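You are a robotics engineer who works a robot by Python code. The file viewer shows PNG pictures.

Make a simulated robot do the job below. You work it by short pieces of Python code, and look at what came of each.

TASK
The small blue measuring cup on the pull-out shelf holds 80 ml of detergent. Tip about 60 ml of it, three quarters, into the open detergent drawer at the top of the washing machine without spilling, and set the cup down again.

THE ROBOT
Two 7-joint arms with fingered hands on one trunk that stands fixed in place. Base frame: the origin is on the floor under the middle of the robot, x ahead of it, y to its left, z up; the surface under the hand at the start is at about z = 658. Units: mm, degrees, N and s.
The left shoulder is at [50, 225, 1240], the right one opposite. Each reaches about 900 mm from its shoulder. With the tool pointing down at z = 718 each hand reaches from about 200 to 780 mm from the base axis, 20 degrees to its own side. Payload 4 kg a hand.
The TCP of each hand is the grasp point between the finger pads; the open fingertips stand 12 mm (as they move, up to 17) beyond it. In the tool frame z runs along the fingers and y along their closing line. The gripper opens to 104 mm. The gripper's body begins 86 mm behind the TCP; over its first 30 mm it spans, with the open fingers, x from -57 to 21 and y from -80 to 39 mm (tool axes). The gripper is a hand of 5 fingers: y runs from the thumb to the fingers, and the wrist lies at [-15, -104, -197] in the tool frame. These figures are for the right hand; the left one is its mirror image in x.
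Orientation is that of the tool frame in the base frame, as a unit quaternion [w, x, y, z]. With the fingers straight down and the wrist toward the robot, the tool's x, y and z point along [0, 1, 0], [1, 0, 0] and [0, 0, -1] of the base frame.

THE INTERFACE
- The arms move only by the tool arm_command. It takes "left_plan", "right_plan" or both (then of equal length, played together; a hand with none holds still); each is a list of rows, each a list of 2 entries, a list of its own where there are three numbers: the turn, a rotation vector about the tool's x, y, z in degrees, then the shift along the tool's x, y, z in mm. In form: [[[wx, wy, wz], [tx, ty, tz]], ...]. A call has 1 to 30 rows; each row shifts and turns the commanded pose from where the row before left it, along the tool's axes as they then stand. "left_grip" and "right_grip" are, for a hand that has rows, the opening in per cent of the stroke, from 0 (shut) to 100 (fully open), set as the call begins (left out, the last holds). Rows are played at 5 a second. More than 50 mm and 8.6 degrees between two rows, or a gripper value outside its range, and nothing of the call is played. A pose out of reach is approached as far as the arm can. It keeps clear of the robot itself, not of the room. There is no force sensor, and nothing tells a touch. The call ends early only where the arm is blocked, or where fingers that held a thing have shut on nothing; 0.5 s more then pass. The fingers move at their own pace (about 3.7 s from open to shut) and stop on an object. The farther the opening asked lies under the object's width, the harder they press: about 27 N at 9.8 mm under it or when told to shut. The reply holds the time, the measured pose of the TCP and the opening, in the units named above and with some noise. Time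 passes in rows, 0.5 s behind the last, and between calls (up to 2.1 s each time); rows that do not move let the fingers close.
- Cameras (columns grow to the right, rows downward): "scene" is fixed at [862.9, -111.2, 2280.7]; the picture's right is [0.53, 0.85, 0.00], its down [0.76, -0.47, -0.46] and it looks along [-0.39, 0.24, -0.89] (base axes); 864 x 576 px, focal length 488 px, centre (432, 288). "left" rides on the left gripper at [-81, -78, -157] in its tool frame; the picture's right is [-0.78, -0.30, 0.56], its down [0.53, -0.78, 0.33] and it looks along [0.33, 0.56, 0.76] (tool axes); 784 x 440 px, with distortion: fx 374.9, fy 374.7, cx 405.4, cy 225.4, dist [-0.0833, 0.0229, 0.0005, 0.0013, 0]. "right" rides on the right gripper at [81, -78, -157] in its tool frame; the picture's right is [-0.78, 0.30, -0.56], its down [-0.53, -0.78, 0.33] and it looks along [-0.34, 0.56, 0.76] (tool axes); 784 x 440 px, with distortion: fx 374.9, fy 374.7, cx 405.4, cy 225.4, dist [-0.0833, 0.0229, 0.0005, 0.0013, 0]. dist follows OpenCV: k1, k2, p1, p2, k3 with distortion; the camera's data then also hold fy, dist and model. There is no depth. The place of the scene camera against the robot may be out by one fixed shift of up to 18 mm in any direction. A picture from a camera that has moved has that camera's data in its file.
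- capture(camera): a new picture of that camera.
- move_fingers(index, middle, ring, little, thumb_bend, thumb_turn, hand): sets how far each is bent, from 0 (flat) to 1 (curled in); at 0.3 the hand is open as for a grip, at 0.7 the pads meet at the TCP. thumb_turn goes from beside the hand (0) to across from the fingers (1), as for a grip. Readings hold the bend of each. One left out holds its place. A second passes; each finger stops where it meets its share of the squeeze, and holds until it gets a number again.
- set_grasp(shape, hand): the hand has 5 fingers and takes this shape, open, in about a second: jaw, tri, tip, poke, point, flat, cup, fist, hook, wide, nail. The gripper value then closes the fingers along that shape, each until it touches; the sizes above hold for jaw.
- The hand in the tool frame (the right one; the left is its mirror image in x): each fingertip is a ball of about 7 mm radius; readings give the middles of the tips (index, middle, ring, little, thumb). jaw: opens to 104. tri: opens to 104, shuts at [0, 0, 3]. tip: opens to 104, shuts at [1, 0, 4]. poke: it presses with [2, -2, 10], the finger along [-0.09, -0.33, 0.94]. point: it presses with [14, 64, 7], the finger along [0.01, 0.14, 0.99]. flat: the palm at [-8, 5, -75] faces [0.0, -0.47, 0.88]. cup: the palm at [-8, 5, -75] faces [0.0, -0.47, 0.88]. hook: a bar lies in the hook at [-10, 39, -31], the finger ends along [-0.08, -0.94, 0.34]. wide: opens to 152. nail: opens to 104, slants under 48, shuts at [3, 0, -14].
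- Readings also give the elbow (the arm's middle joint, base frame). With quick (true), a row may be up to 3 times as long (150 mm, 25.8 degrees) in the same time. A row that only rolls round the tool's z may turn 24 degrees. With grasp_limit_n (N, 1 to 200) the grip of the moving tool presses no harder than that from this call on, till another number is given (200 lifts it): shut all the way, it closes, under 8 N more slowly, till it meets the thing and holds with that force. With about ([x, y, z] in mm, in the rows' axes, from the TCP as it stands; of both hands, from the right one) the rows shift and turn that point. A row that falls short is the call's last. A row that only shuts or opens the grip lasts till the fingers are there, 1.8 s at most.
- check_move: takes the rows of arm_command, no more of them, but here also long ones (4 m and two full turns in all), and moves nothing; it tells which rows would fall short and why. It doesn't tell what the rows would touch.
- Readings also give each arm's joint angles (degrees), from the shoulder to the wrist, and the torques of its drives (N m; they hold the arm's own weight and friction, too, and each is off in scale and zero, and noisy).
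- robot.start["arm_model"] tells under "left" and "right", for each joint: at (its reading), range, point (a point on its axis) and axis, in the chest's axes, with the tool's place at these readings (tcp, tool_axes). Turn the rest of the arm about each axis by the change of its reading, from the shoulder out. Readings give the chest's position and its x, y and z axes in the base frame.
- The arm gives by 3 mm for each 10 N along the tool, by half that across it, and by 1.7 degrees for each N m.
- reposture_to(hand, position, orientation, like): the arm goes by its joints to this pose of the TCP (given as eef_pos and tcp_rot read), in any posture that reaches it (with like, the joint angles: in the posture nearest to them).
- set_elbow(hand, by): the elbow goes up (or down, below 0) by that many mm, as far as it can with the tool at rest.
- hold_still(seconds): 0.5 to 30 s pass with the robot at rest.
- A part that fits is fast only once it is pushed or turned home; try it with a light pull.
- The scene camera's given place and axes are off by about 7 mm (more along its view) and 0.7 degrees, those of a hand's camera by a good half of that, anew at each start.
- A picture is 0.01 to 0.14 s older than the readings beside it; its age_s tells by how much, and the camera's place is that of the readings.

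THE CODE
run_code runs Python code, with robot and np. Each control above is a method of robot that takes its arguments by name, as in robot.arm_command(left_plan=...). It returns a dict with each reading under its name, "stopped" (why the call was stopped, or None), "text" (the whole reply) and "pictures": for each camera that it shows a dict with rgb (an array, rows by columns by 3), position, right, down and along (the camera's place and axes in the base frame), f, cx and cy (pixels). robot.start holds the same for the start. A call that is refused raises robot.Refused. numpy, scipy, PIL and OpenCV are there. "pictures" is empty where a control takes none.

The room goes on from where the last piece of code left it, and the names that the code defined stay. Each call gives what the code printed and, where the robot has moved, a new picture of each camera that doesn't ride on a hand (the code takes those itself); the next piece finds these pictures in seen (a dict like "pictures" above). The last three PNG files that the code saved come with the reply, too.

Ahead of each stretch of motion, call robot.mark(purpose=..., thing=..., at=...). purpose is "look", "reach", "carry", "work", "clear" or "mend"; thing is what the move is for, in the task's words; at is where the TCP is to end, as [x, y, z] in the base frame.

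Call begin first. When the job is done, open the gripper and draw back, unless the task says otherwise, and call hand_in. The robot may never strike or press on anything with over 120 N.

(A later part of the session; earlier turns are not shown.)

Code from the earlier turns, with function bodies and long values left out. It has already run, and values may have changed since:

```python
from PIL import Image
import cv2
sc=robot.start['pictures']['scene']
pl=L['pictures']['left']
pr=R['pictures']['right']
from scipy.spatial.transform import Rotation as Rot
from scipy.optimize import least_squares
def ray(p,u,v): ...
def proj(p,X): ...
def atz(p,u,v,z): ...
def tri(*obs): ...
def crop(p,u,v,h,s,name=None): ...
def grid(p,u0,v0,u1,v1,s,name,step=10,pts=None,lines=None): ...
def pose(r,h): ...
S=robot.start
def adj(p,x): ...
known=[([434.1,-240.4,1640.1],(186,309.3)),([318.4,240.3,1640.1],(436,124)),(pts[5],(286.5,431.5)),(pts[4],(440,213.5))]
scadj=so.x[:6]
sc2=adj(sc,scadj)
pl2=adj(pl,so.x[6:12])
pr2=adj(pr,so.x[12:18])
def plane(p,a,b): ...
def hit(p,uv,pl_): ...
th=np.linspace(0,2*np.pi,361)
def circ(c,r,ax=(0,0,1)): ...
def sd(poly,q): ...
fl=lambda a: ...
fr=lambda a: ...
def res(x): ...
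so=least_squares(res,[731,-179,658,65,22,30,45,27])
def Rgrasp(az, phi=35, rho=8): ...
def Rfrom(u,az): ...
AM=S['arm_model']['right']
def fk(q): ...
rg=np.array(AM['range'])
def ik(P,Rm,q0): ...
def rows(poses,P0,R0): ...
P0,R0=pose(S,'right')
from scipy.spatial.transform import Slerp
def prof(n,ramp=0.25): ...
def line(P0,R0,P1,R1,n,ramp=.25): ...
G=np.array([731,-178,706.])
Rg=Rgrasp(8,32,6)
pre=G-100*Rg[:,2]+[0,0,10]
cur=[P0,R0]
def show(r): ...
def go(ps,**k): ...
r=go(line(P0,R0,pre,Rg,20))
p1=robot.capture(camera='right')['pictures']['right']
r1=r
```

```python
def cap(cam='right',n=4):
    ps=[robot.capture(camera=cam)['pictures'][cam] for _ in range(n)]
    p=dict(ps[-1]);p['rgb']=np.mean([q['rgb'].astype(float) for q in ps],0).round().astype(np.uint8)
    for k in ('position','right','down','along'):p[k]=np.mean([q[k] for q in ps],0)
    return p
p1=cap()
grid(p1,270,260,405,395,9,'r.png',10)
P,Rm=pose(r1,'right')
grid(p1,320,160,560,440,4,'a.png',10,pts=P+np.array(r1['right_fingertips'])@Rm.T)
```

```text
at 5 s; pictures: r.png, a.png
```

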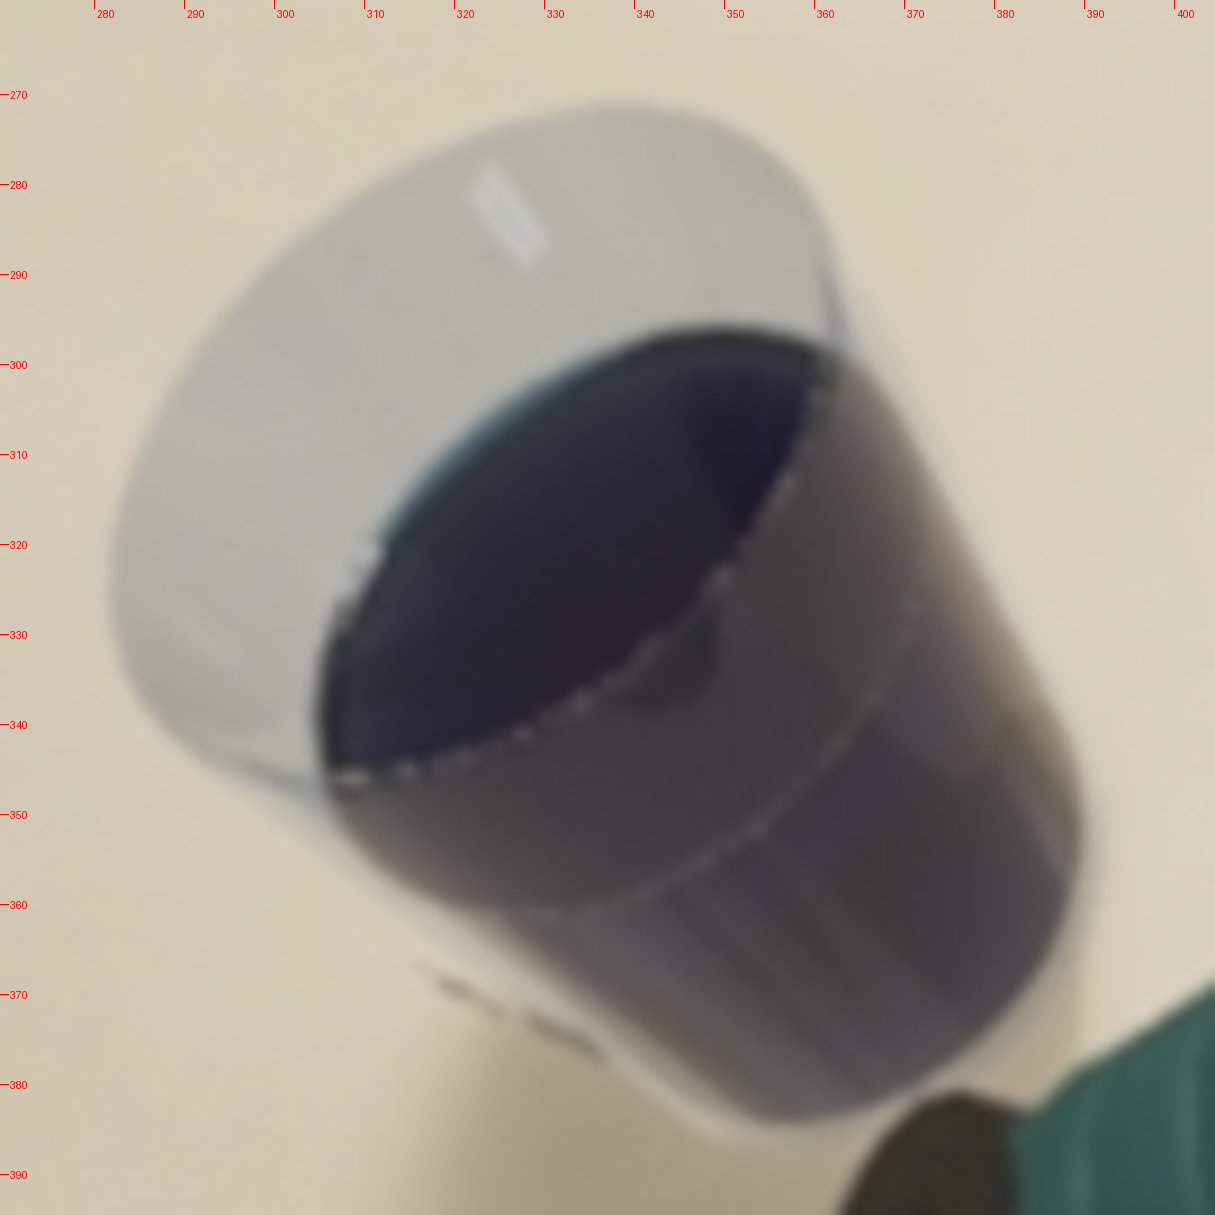

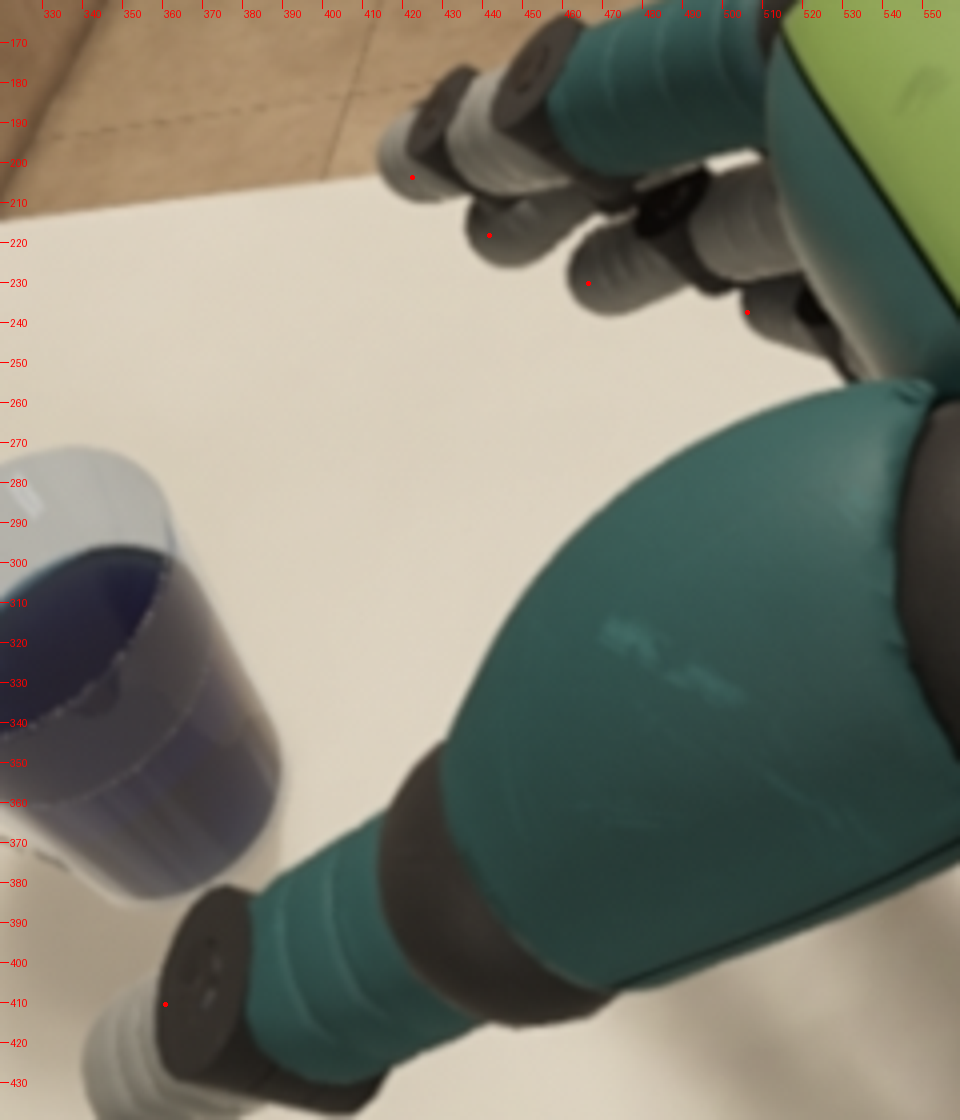

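```python
f1=lambda a:np.array(a)/9+(270,260)-.5
rim1=f1([(620,102),(500,124),(380,180),(270,265),(180,375),(125,490),(109,590),(130,690),(190,755),(740,128),(810,195),(836,270),(350,780),(525,738),(725,580),(790,485)])
lq1=f1([(720,323),(600,357),(470,435),(380,540),(315,700),(340,820),(450,905),(560,915),(710,860),(840,742),(915,600),(830,350)])
bd1=f1([(1083,820),(1060,930),(990,1030),(900,1098),(800,1125),(720,1100),(600,1010),(1050,700),(950,510)])
def res(x):
    cx,cy,z0,H,rb,rt,hl,rl=x[:8]
    rim=circ((cx,cy,z0+H),rt);bot=circ((cx,cy,z0+2),rb);lq=circ((cx,cy,z0+hl),rl)
    dl=x[8:10];dr=x[10:12];d1=x[12:14]
    o=list(sd(proj(pl2,rim)+dl,fl([(910,72),(712,222),(1103,190),(880,325),(780,115),(1050,115)])))
    o+=list(sd(proj(pl2,lq)+dl,fl([(900,155),(740,285),(1066,260),(900,408)])))
    o+=list(sd(proj(pl2,np.r_[lq,bot])+dl,fl([(880,503),(762,440),(1003,430)])))
    o+=list(sd(proj(pr2,rim)+dr,fr([(1520,120),(1682,270),(1350,270),(1630,165)])))
    o+=list(sd(proj(pr2,lq)+dr,fr([(1490,172),(1633,305),(1357,290),(1500,432)])))
    o+=list(sd(proj(p1,rim)+d1,rim1))+list(sd(proj(p1,lq)+d1,lq1))+list(sd(proj(p1,np.r_[lq,bot])+d1,bd1))
    o+=list(dl/6)+list(dr/6)+list(d1/9)
    o.append((z0-658)/wz)
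    return o
for wz in (100,3):
    so=least_squares(res,[731,-179,658,70,22,30,48,27,0,0,0,0,0,0]);print(so.x,np.array(so.fun))
    cx,cy,z0,H,rb,rt,hl,rl=so.x[:8];print('vol',np.pi*(hl-2)/3*(rb*rb+rb*rl+rl*rl)/1000)
```

```text
[ 714.03 -181.39  677.91   68.92   20.46   28.47   45.15   25.12   -7.34
   -1.99    1.75   -5.75    6.37   -0.91] [-0.27 -0.01 -0.2  -2.56 -0.21 -0.81  0.01 -0.78 -0.28  0.38  0.93  0.23
 -0.16  0.09  0.12  0.3  -0.07 -0.1  -0.11 -0.4  -0.26  0.24  0.04 -0.04
 -0.09 -0.2  -0.16 -0.07  0.38  0.38  0.32  0.15  0.09 -0.81  0.22  0.29
  0.27  0.34 -0.34 -0.01 -0.09  0.68  0.29 -0.04  0.33  0.31 -0.08 -0.2
 -0.3  -0.27 -0.39 -0.42  0.2   0.72 -0.08 -0.93  0.61 -0.07 -1.22 -0.33
  0.29 -0.96  0.71 -0.1   0.2 ]
vol 70.66322929693447
[ 720.97 -179.38  661.15   73.83   21.35   29.71   48.48   26.23   -3.86
   -3.41    1.96   -3.81    3.14   -6.09] [-0.78 -0.44 -0.5  -2.7  -0.72 -1.26 -0.22 -1.09 -0.55  0.06  0.22 -0.17
 -0.67 -0.16 -0.25 -0.09 -0.33 -0.14 -0.32 -0.81 -0.79  0.27 -0.12 -0.28
 -0.29 -0.27 -0.05  0.21  0.73  0.59  0.66  0.64  0.51 -0.97 -0.1   0.1
  0.26  0.29 -0.53 -0.21 -0.16  0.89  0.64  0.11  0.26  0.13 -0.17 -0.06
 -0.08 -0.18 -0.49 -0.62  0.04  0.76  0.22 -0.6   0.83  0.25 -0.64 -0.57
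  0.33 -0.64  0.35 -0.68  1.05]
vol 82.92861711557622
at 5 s; pictures: none, as the robot has not moved
```

```python
a=grid(pr,195,125,305,195,8,None,10);b=grid(pr,305,300,365,370,8,None,10)
Image.fromarray(np.hstack([np.array(a),np.array(b)])).save('a.png')
a=grid(p1,0,70,290,290,4,None,20);b=grid(p1,600,70,700,290,4,None,20)
Image.fromarray(np.hstack([np.array(a),np.array(b)])).save('b.png')
s1=adj(cap('scene'),scadj)
grid(s1,290,420,410,540,9,'s.png',10,pts=np.r_[P+np.array(r1['right_fingertips'])@Rm.T,[P+Rm@[-15,-104,-197]]],lines=[circ((721,-179.4,735),29.7),circ((721,-179.4,709),26)])
```

```text
at 5 s; pictures: a.png, b.png, s.png
```

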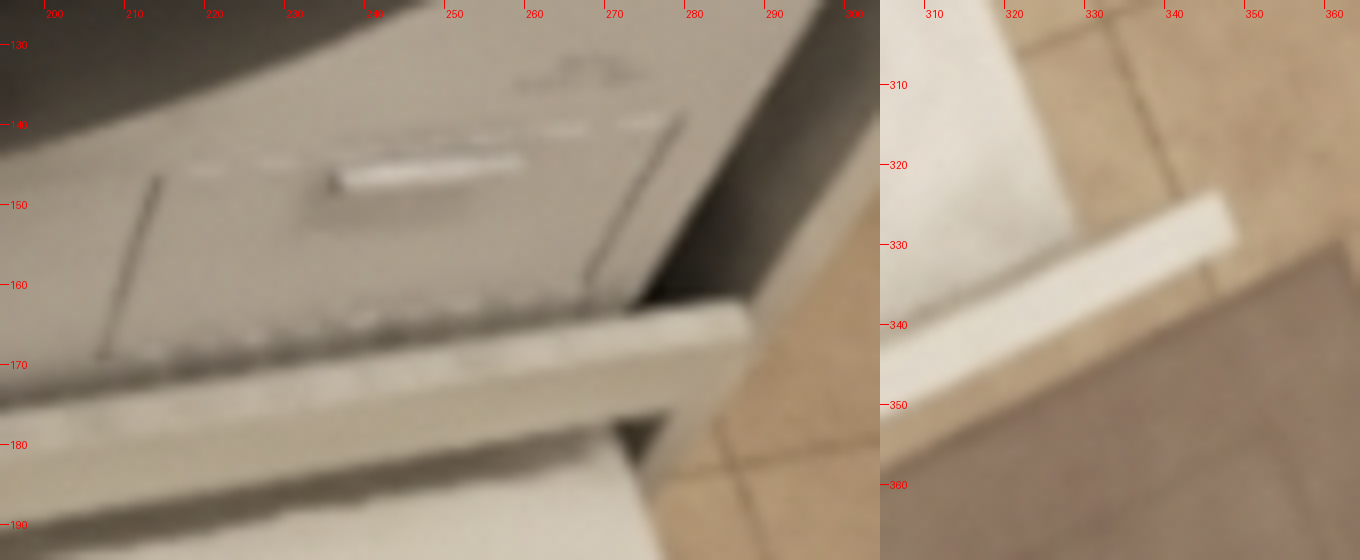

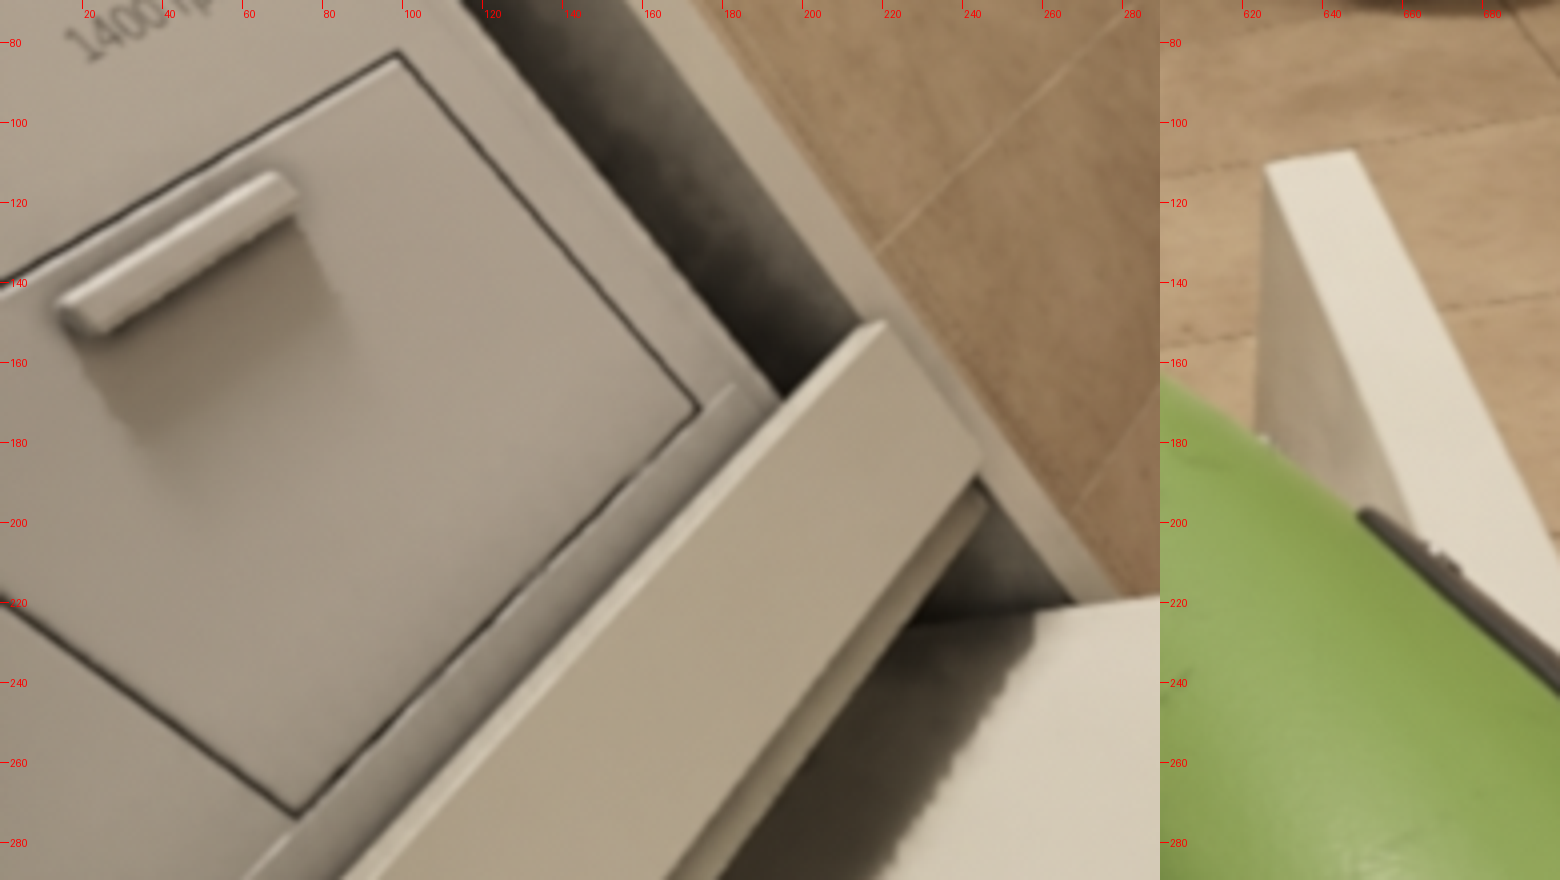

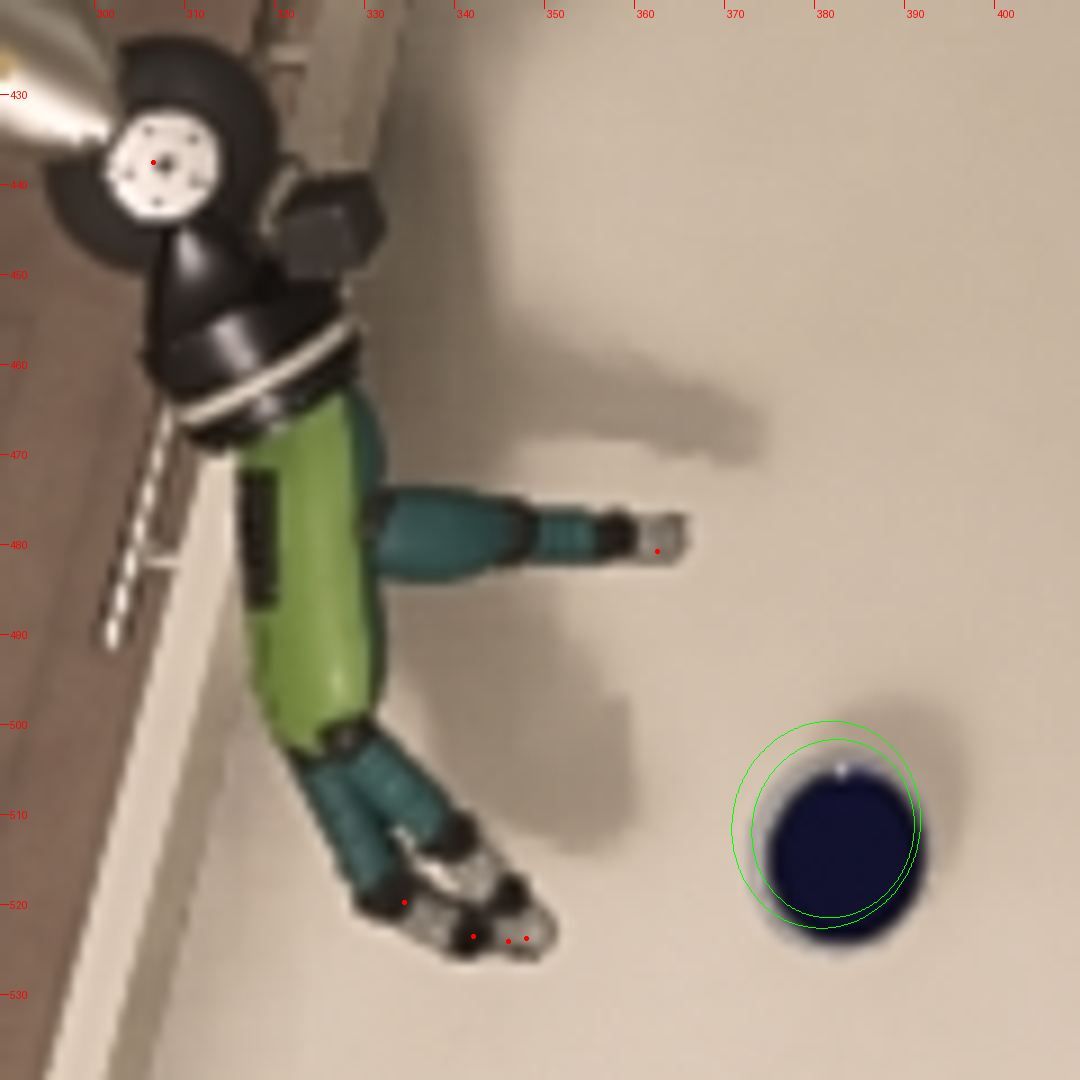

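```python
def adjc(p,x):
    B=np.c_[p['right'],p['down'],p['along']]
    return adj(p,np.r_[B@x[:3],B@x[3:6]])
cor=[((279.7,139),(98.7,82.3)),((267.3,160),(174,171.6)),((207.3,169.7),(73.5,273.3)),((347,323),(625.6,110.3)),((349.5,329.7),(648.3,106.7)),((278.5,176.3),(243.3,188.5))]
X0=[tri((pr,*a),(p1,*b)) for a,b in cor];print(X0)
tips1=P+np.array(r1['right_fingertips'])@Rm.T
known2=known+[(tips1[0],(348.3,523.2)),(tips1[4],(363,479.3))]
def res(x):
    cx,cy,z0,H,rb,rt,hl,rl=x[:8]
    s=adj(sc,x[8:14]);l=adjc(pl,x[14:20]);r=adjc(pr,x[20:26]);q=adjc(p1,x[20:26]+x[26:32])
    rim=circ((cx,cy,z0+H),rt);bot=circ((cx,cy,z0+2),rb);lq=circ((cx,cy,z0+hl),rl)
    o=list(sd(proj(l,rim),fl([(910,72),(712,222),(1103,190),(780,115),(1050,115)])))
    o+=list(sd(proj(l,lq),fl([(900,155),(740,285),(1066,260),(900,408)])))
    o+=list(sd(proj(l,np.r_[lq,bot]),fl([(880,503),(762,440),(1003,430)])))
    o+=list(sd(proj(r,rim),fr([(1520,120),(1682,270),(1350,270),(1630,165)])))
    o+=list(sd(proj(r,lq),fr([(1490,172),(1633,305),(1357,290),(1500,432)])))
    o+=list(sd(proj(q,rim),rim1))+list(sd(proj(q,lq),lq1))+list(sd(proj(q,np.r_[lq,bot]),bd1))
    o=list(np.array(o)*2)
    o+=list((proj(s,[cx,cy,z0+hl])[0]-(383.4,514.6))*2)
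    for X,uv in known2:o+=list((proj(s,X)[0]-uv)/.8)
    for i,(a,b) in enumerate(cor):
        X=x[32+3*i:35+3*i];o+=list((proj(r,X)[0]-a)*1.5)+list((proj(q,X)[0]-b)*1.5)
    o+=list(x[8:11]/12)+list(x[11:14]/.5)+list(x[14:17]/3)+list(x[17:20]/.3)+list(x[20:23]/3)+list(x[23:26]/.3)+list(x[26:29]/1)+list(x[29:32]/.1)
    o.append((z0-658)/4)
    return o
x0=np.r_[725,-179,658,74,22,30,48,27,scadj,np.zeros(18),np.concatenate([a[0] for a in X0])]
so=least_squares(res,x0);print(so.x,np.array(so.fun))
cx,cy,z0,H,rb,rt,hl,rl=so.x[:8];print('vol',np.pi*(hl-2)/3*(rb*rb+rb*rl+rl*rl)/1000)
XB=so.x.copy()
```

```text
[(array([ 975.05, -101.92,  894.78]), [2.5, 2.5]), (array([ 980.26, -100.67,  787.56]), [2.1, 2.1]), (array([872.46,  -8.65, 787.01]), [0.4, 0.4]), (array([ 739.25, -477.61,  723.66]), [6.4, 6.4]), (array([ 726.77, -489.96,  724.46]), [6.3, 6.3]), (array([ 999.77, -145.32,  721.43]), [4.0, 4.0])]
[ 728.42 -180.82  658.05   72.48   21.47   29.72   47.45   26.18  -11.
    6.81  -24.15    0.28   -0.25   -0.15   -0.08   -0.53   -2.03    0.07
    0.29   -0.04   -2.1     2.48    9.42   -0.35   -0.04    0.07   -0.59
   -0.27    1.09    0.04   -0.06    0.06  970.68 -105.18  887.47  973.18
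 -103.81  784.    866.93  -14.38  784.66  741.57 -477.83  714.63  729.57
 -490.66  714.78  991.28 -148.08  720.22] [-0.21 -0.53 -0.1  -0.28 -1.17  0.72 -1.68 -0.37 -0.38  0.2  -0.17 -1.43
 -0.19 -0.62  0.01 -0.61 -0.05 -0.75 -1.34 -1.66  0.42 -0.23 -0.55 -0.65
 -0.72 -0.33  0.21  1.39  1.31  0.86  0.48  0.11 -1.72 -0.18 -0.23 -0.14
  0.77 -0.95 -0.48 -0.57  1.38  1.01  0.3   0.71  0.36 -0.44 -0.4  -0.11
  0.   -0.51 -0.77  0.38  1.37 -0.36 -1.87  1.83  0.42 -0.01 -1.24  0.06
  0.17 -0.39 -0.7  -0.12 -0.81  0.44  1.56  0.15  0.39  0.    1.59  0.07
  0.02 -0.02  0.02 -0.43 -0.12  0.13 -0.15 -0.32  0.01  0.06 -0.11 -0.02
 -0.11  0.03  0.   -0.03 -0.23  0.07  0.01  0.68  0.25 -0.25  0.24 -0.92
  0.57 -2.01  0.56 -0.5  -0.3  -0.03 -0.18 -0.68  0.23  0.95 -0.15 -0.7
  0.83  3.14 -1.16 -0.14  0.24 -0.59 -0.27  1.09  0.38 -0.56  0.6   0.01]
vol 81.33456788433078
at 5 s; pictures: none, as the robot has not moved
```

```python
camx=XB[20:26]+XB[26:32];scadj=XB[8:14]
C0=np.array([728.6,-180.6,658.])
hz=Rg[:,2]*[1,1,0];hz/=np.linalg.norm(hz)
G=C0+[0,0,46]-3*hz;print(G)
ps=line(*cur,G,Rg,7,.4)
print(robot.check_move(right_plan=rows(ps,*cur))['text'])
robot.mark(purpose='reach',thing='small blue measuring cup',at=G.tolist())
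r2=go(ps)
p2=cap();s2=adj(cap('scene'),scadj)
ln=[circ(C0+[0,0,72.5],29.7),circ(C0+[0,0,47.5],26.2),circ(C0+[0,0,2],21.5)]
grid(adjc(p2,camx),250,170,520,440,5,'r.png',10,lines=ln)
P,Rm=pose(r2,'right')
grid(s2,310,430,430,550,8,'s.png',10,pts=P+np.array(r2['right_fingertips'])@Rm.T,lines=ln)
```

```text
[ 726.21 -182.41  704.  ]
every row is in reach
right fingertips at the last pose, as now bent (base frame): [[769.0, -223.0, 714.0], [765.0, -230.0, 699.0], [756.0, -239.0, 687.0], [737.0, -254.0, 684.0], [690.0, -138.0, 697.0]]
t 8.7 stop None P [ 726.6 -183.1  703.7] dP [ 0.39 -0.69 -0.3 ] dR [-0.06 -0.09  0.15] w 103.5
 q [27.4, -3.5, 6.9, 38.3, 5.3, 3.7, 52.7] elbow [228.3, -209.1, 938.5] 
 bend [0.3, 0.3, 0.3, 0.3, 0.3, 0.97] [[5.8, 57.7, 2.5], [-10.6, 58.7, 4.1], [-27.9, 59.5, 0.2], [-43.5, 56.6, -19.1], [-0.1, -58.7, 2.1]]
at 9 s; pictures: scene, r.png, s.png
```

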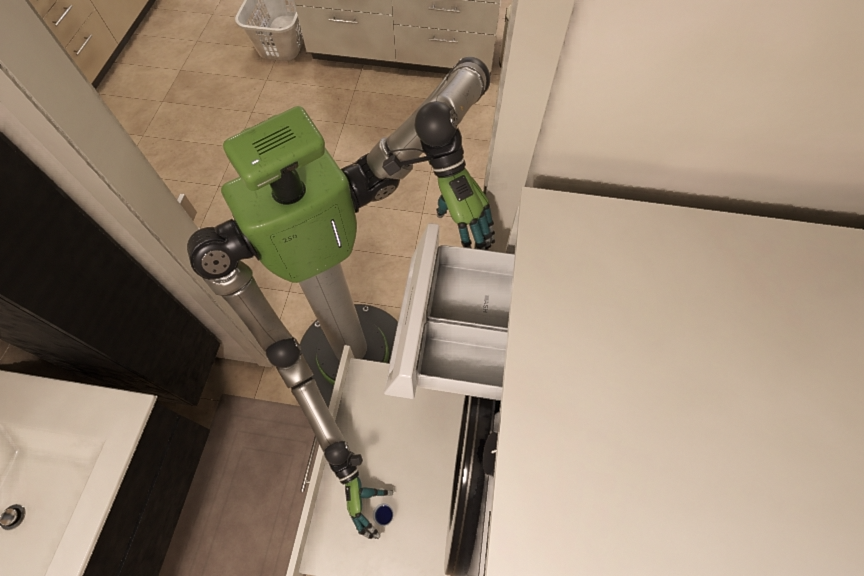

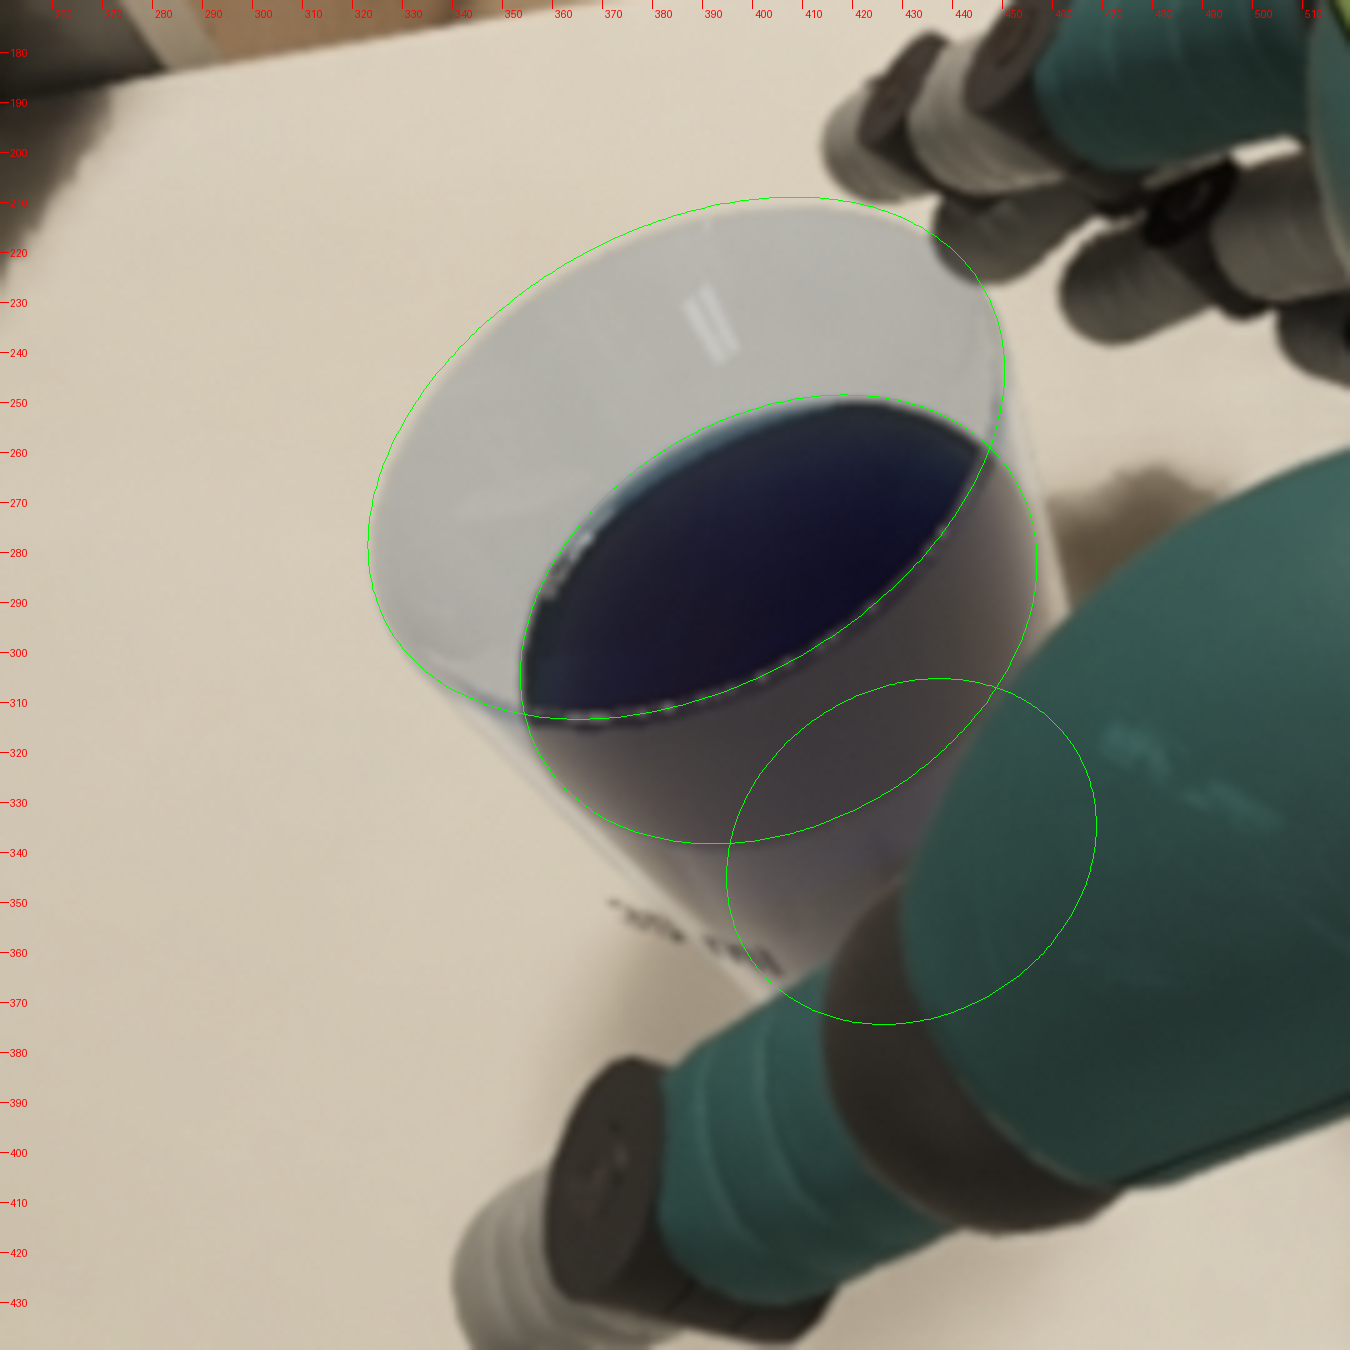

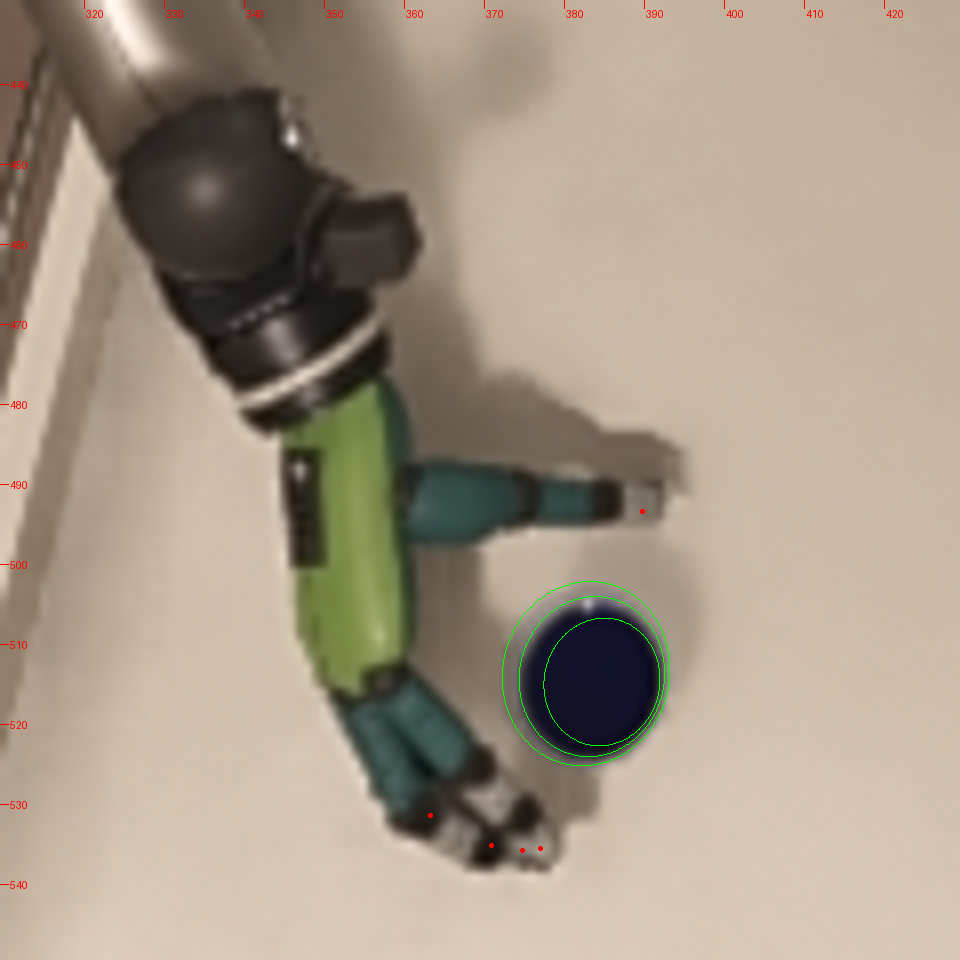

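```python
r3=go([tuple(cur)]*4,right_grip=0,grasp_limit_n=12)
print(r3['text'][:200])
p3=cap();
grid(adjc(p3,camx),250,170,520,440,5,'r.png',10,lines=ln)
```

```text
t 11.7 stop None P [ 726.7 -183.4  703.4] dP [ 0.49 -0.99 -0.6 ] dR [-0.06 -0.09  0.15] w 49.3
 q [27.5, -3.5, 6.9, 38.3, 5.3, 3.6, 52.7] elbow [228.3, -209.1, 938.5] 
 bend [0.49, 0.51, 0.55, 0.55, 0.51, 1.0] [[5.8, 33.8, 3.8], [-10.7, 31.9, 4.3], [-27.4, 26.9, 0.8], [-42.4, 29.2, -12.3], [0.3, -31.0, 2.7]]
time_s: 11.7
left_eef_pos: [424.0, 225.4, 1442.5]
left_tcp_rot: [0.001, 0.707, 0.707, 0.0]
left_gripper_width: 103.7
left_shape: jaw
left_bend: [0.3, 0.3, 0.3, 0.3, 0.3, 0.97]
left_fingertips: [[-6.2,
at 12 s; pictures: scene, r.png
```

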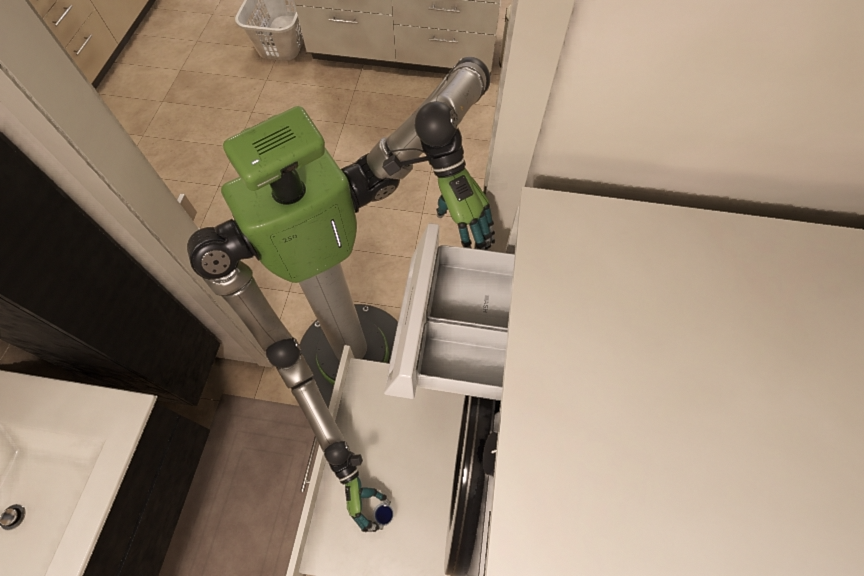

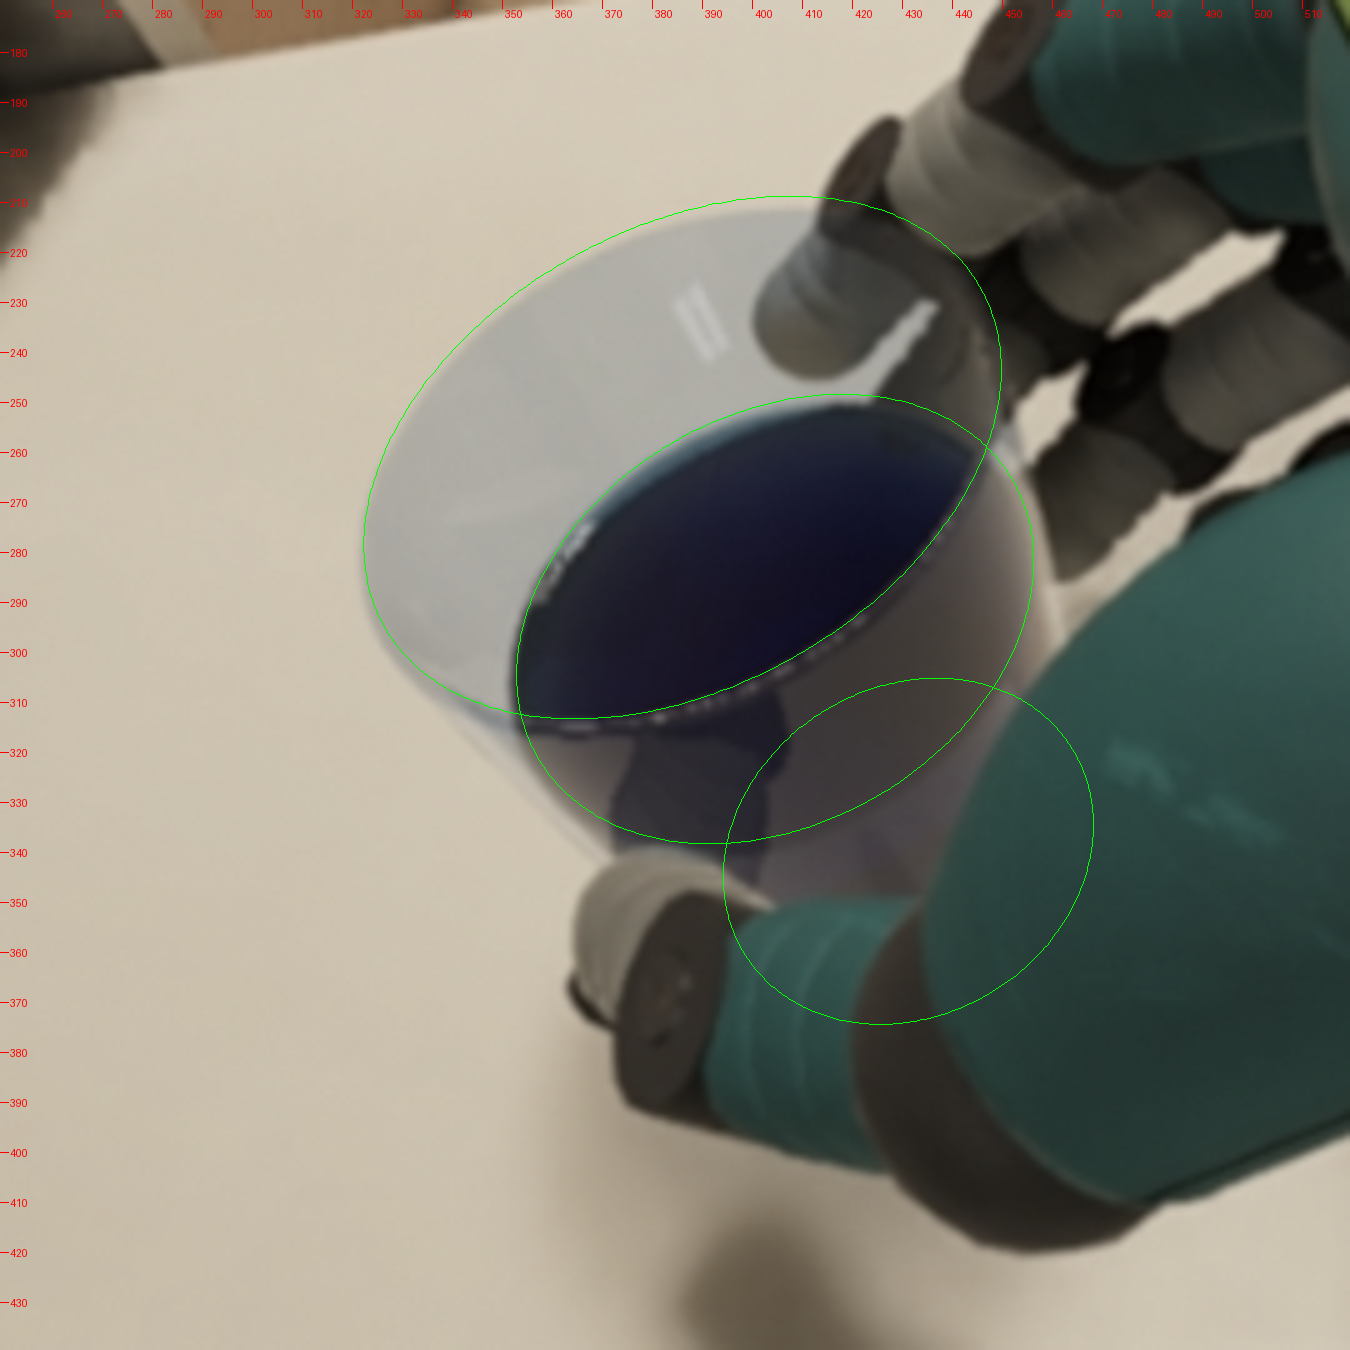

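```python
from scipy.interpolate import splprep,splev,BSpline
dv=np.array([np.cos(np.radians(50)),np.sin(np.radians(50)),0]);wv=np.array([dv[1],-dv[0],0]);ez=np.array([0,0,1.])
M=lambda d,w,z:d*dv+w*wv+z*ez
toM=lambda P:np.array([P@dv,P@wv,P[2]])
P3,R3=pose(r3,'right')
cupT=R3.T@(C0-P3);upT=R3.T@ez;print(cupT,upT)
def bs(ctrl,n,ramp=.25):
    c=np.array(ctrl,float);k=min(3,len(c)-1);t=np.r_[[0]*k,np.linspace(0,1,len(c)-k+1),[1]*k]
    X=BSpline(t,c,k)(np.linspace(0,1,500));L=np.r_[0,np.cumsum(np.linalg.norm(np.diff(X[:,:3],axis=0),axis=1))]
    s=prof(n,ramp)*L[-1];return np.array([np.interp(s,L,X[:,j]) for j in range(X.shape[1])]).T
def Rpour(tilt,beta=30,az0=45,yawk=40/70):
    Ru=Rfrom(upT,az0);pa=np.radians(az0+90-beta);pd=np.array([np.cos(pa),np.sin(pa),0])
    lipT=cupT+72*upT+29.5*(Ru.T@pd)
    Rt=Rot.from_euler('z',yawk*tilt,degrees=True)*Rot.from_rotvec(np.cross(ez,pd)*np.radians(tilt))
    return Rt.as_matrix()@Ru,lipT
def pourpose(tilt,d=480,w=345):
    Rm,lipT=Rpour(tilt);P=M(d,w,0)-Rm@lipT
    P[2]=np.interp(tilt,[0,20,40,70,90],[1640,1612,1590,1577,1577]);return P,Rm
lift=G+[-12,-2,70]
hov=M(400,380,1650)
way=bs([np.r_[lift,8],np.r_[M(280,630,1000),10],np.r_[M(230,480,1400),25],np.r_[M(240,410,1660),38],np.r_[hov,45]],30,.2)
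carry=[(x[:3],Rgrasp(x[3],32,6)) for x in way]
allp=[(lift,Rg)]+carry[2::3]+[pourpose(t) for t in (15,30,45,60,70,78)]
print(robot.check_move(right_plan=rows(allp,*cur))['text'])
q=np.array(r3['right_joint angles'])
for P,Rm in allp:
    q,e=ik(P,Rm,q);print(toM(P),q,round(e,1),fk(q)[2][3],'cam',P+Rm@[81,-78,-157])
print(np.linalg.norm(np.diff(way[:,:3],axis=0),axis=1))
# volume left against tilt
def vol(rb,k,Hh,n,c):
    # inner cone (bottom at 0), volume where n.X<c ; n in cup frame
    z=(np.arange(400)+.5)/400*Hh;r=rb+k*z;s=max(np.hypot(n[0],n[1]),1e-6)
    a=np.clip((c-n[2]*z)/s/r,-1,1)
    return np.sum(r*r*(np.pi-np.arccos(a)+a*np.sqrt(1-a*a)))*Hh/400/1000
for t in (35,40,45,50,55,60,63,66,68,70,72,74,76):
    n=np.array([-np.sin(np.radians(t)),0,np.cos(np.radians(t))]);lip=np.array([28.5,0,70.])
    print(t,[round(vol(21.4,7.1/70,70,n,n@lip+h),1) for h in (0,1,2)])
```

```text
[-36.48  -5.69  26.63] [ 0.84  0.11 -0.53]
every row is in reach
right fingertips at the last pose, as now bent (base frame): [[614.0, 158.0, 1588.0], [625.0, 146.0, 1592.0], [633.0, 132.0, 1598.0], [638.0, 122.0, 1614.0], [589.0, 105.0, 1560.0]]
[317.82 665.65 774.  ] [ 19.47  -7.07   9.71  63.82   1.77 -13.47  52.18] 0.0 [ 184.43 -185.24  918.71] cam [ 584.84 -172.74  916.9 ]
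[310.65 658.26 817.49] [ 16.82  -7.99   9.35  75.17   1.39 -22.17  52.08] 0.0 [ 169.21 -179.49  913.51] cam [ 574.48 -174.51  960.39]
[294.35 636.43 921.88] [ 14.77  -9.15   7.99  96.29   1.04 -41.41  51.94] 0.0 [ 157.25 -172.04  910.5 ] cam [ 547.03 -176.69 1064.78]
[ 278.16  606.56 1036.43] [ 18.8   -9.43   6.48 113.02   1.05 -62.57  51.96] 0.0 [ 180.11 -169.83  919.21] cam [ 513.56 -175.94 1179.34]
[ 264.15  572.06 1149.98] [ 29.96  -9.25   5.33 123.46   1.33 -84.62  52.51] 0.0 [ 239.81 -170.54  950.37] cam [ 478.31 -172.3  1292.88]
[ 252.69  534.59 1262.87] [  47.65   -9.28    4.82  126.52    2.14 -105.77   53.85] 0.0 [ 318.81 -170.17 1021.8 ] cam [ 443.07 -166.27 1405.77]
[ 244.37  496.41 1375.8 ] [  69.02   12.14   -8.74  121.36   28.08 -115.     81.62] 0.0 [ 377.12 -295.6  1135.64] cam [ 410.2  -158.46 1518.7 ]
[ 242.96  459.39 1489.34] [  90.73   17.29  -16.17  108.28   44.73 -115.     91.03] 0.0 [ 385.55 -323.69 1263.41] cam [ 383.83 -147.03 1632.25]
[ 270.98  420.94 1597.77] [ 107.72    9.61  -17.39   87.07   46.61 -112.53   86.33] 0.0 [ 373.87 -277.53 1363.41] cam [ 377.36 -114.43 1740.68]
[ 356.35  389.2  1648.88] [ 116.78   -0.04  -19.95   64.55   45.3  -100.72   79.96] 0.0 [ 354.   -217.93 1414.39] cam [ 414.43  -41.65 1791.79]
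[ 400.  380. 1650.] [118.43  -4.06 -20.92  56.2   44.67 -94.68  77.38] 0.0 [ 347.69 -193.1  1422.33] cam [ 437.87   -6.38 1792.9 ]
[ 462.19  379.22 1619.  ] [122.98 -10.2  -23.33  36.95  46.68 -85.97  55.05] 0.0 [ 327.83 -155.23 1442.05] cam [ 473.19   61.01 1766.57]
[ 466.52  384.48 1601.  ] [125.47 -11.59 -24.23  29.5   49.16 -84.52  35.11] 0.0 [ 317.34 -146.6  1452.75] cam [ 468.32   76.78 1743.4 ]
[ 472.51  386.34 1587.83] [126.54 -12.92 -25.36  25.9   50.63 -82.63  17.03] 0.0 [ 311.83 -138.37 1456.38] cam [ 456.81   88.68 1715.35]
[ 478.79  384.43 1581.33] [125.23 -13.23 -26.79  28.43  51.65 -80.99   1.76] 0.0 [ 316.35 -136.1  1449.84] cam [ 441.6    93.59 1685.28]
[ 482.44  381.14 1577.  ] [122.25 -12.41 -28.05  34.76  52.1  -80.22  -6.43] 0.0 [ 327.99 -140.58 1436.14] cam [ 431.34   92.07 1661.18]
[ 484.75  377.5  1577.  ] [120.15 -11.67 -28.85  39.53  52.67 -79.07 -13.06] 0.0 [ 335.93 -144.72 1426.23] cam [ 424.09   88.01 1643.49]
[15.24 24.25 31.6  36.8  39.49 39.83 39.83 39.83 39.83 39.83 39.83 39.83
 39.83 39.83 39.83 39.83 39.83 39.83 39.83 39.83 39.82 39.8  39.74 39.31
 36.65 31.55 24.24 15.24  5.2 ]
35 [np.float64(91.9), np.float64(94.6), np.float64(97.3)]
40 [np.float64(83.8), np.float64(86.7), np.float64(89.5)]
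45 [np.float64(74.9), np.float64(77.9), np.float64(80.9)]
50 [np.float64(64.8), np.float64(68.0), np.float64(71.1)]
55 [np.float64(53.1), np.float64(56.5), np.float64(59.9)]
60 [np.float64(40.5), np.float64(43.8), np.float64(47.1)]
63 [np.float64(33.3), np.float64(36.4), np.float64(39.7)]
66 [np.float64(26.5), np.float64(29.5), np.float64(32.5)]
68 [np.float64(22.3), np.float64(25.1), np.float64(28.1)]
70 [np.float64(18.3), np.float64(21.0), np.float64(23.8)]
72 [np.float64(14.6), np.float64(17.1), np.float64(19.8)]
74 [np.float64(11.2), np.float64(13.5), np.float64(16.0)]
76 [np.float64(8.1), np.float64(10.2), np.float64(12.5)]
at 12 s; pictures: scene
```

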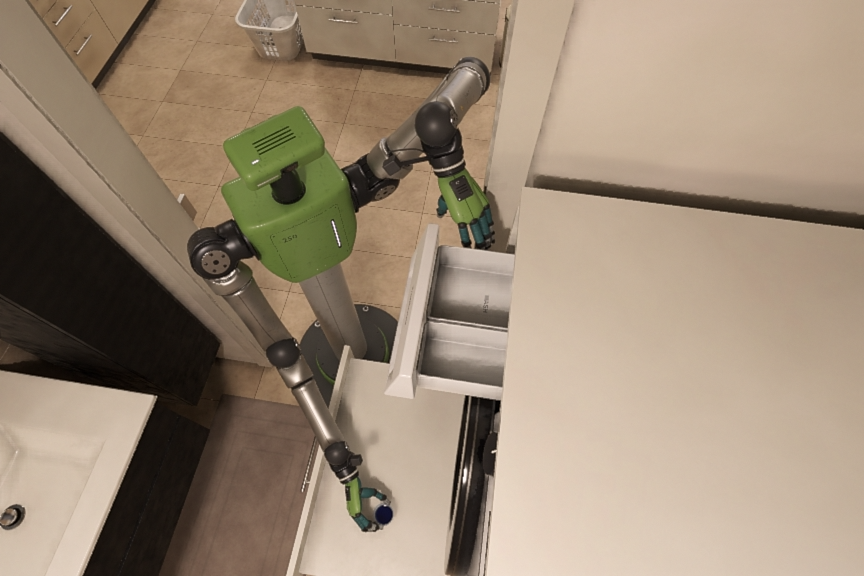

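```python
Rpour.__defaults__=(30,40,40/70)
way=bs([np.r_[lift,8],np.r_[M(295,670,1100),9],np.r_[M(285,650,1520),14],np.r_[M(305,510,1665),28],np.r_[hov,40]],30,.2)
carry=[(x[:3],Rgrasp(x[3],32,6)) for x in way]
allp=[(lift,Rg)]+carry[2::3]+[pourpose(t) for t in (15,30,45,60,70,78)]
print(robot.check_move(right_plan=rows(allp,*cur))['text'])
q=np.array(r3['right_joint angles'])
for P,Rm in allp:
    q,e=ik(P,Rm,q);print(toM(P),q,round(e,1))
print(np.linalg.norm(np.diff(way[:,:3],axis=0),axis=1).max())
robot.mark(purpose='carry',thing='small blue measuring cup',at=hov.tolist())
r4=go(line(*cur,lift,Rg,6,.4))
p4=cap()
def cuplines(r,cT=None,uT=None):
    P,Rm=pose(r,'right');c=P+Rm@(cupT if cT is None else cT);a=Rm@(upT if uT is None else uT)
    return [circ(c+72.5*a,29.7,a),circ(c+47.5*a,26.2,a),circ(c+2*a,21.5,a)]
grid(adjc(p4,camx),250,170,520,440,5,'r.png',10,lines=cuplines(r4))
```

```text
every row is in reach
right fingertips at the last pose, as now bent (base frame): [[615.0, 155.0, 1588.0], [626.0, 142.0, 1592.0], [632.0, 127.0, 1599.0], [636.0, 117.0, 1614.0], [586.0, 103.0, 1560.0]]
[317.82 665.65 774.  ] [ 19.47  -7.07   9.71  63.82   1.77 -13.47  52.18] 0.0
[314.67 666.17 819.92] [ 18.35  -8.06   9.91  73.57   0.87 -22.    52.2 ] 0.0
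[307.65 666.55 930.82] [ 20.21  -9.34   9.72  90.68  -0.9  -40.79  52.6 ] 0.0
[ 301.01  664.88 1053.71] [ 28.48  -9.47   9.31 101.98  -2.47 -60.31  53.03] 0.0
[ 295.85  659.79 1176.57] [ 42.06  -8.66   8.94 106.12  -3.65 -78.12  53.44] 0.0
[ 292.64  648.96 1299.11] [ 58.99  -7.55   8.62 103.29  -4.19 -92.47  53.94] 0.0
[ 292.09  628.02 1420.33] [  77.2    -6.92    8.49   94.23   -3.81 -101.96   54.72] 0.0
[ 296.24  587.92 1536.3 ] [  95.41   -7.56    8.91   80.38   -2.25 -106.67   56.04] 0.0
[ 321.13  510.7  1626.24] [ 110.75  -11.43   10.11   65.79    0.67 -107.34   58.71] 0.0
[ 373.67  417.68 1651.88] [ 116.53  -18.69   11.03   59.15    3.51 -105.3    62.34] 0.0
[ 400.  380. 1650.] [ 117.08  -22.12   11.12   57.66    4.44 -103.62   63.77] 0.0
[ 459.27  377.54 1619.  ] [120.79 -22.44   9.51  40.59   8.17 -93.79  48.83] 0.0
[ 463.13  383.16 1601.  ] [122.78 -21.34   7.99  34.27  11.52 -91.9   31.82] 0.0
[ 468.94  385.53 1587.83] [123.58 -21.3    5.99  30.98  13.95 -89.63  15.26] 0.0
[ 475.36  384.17 1581.33] [122.39 -21.9    3.57  32.41  16.06 -87.91  -0.44] 0.0
[ 479.28  381.22 1577.  ] [119.34 -22.51   1.48  37.6   17.39 -87.74 -10.18] 0.0
[ 481.9   377.79 1577.  ] [117.04 -22.81  -0.08  41.76  18.74 -87.19 -17.84] 0.0
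41.026570706540724
t 13.4 stop None P [ 713.1 -185.7  774.5] dP [-1.11 -1.29  0.5 ] dR [-0.06 -0.09  0.15] w 49.2
 q [19.0, -3.5, 4.1, 63.8, -6.3, -13.6, 66.2] elbow [184.2, -205.4, 915.5] 
 bend [0.49, 0.51, 0.55, 0.55, 0.51, 1.0] [[5.8, 33.8, 3.8], [-10.7, 31.9, 4.3], [-27.4, 26.9, 0.8], [-42.4, 29.2, -12.3], [0.3, -31.0, 2.7]]
at 13 s; pictures: scene, r.png
```

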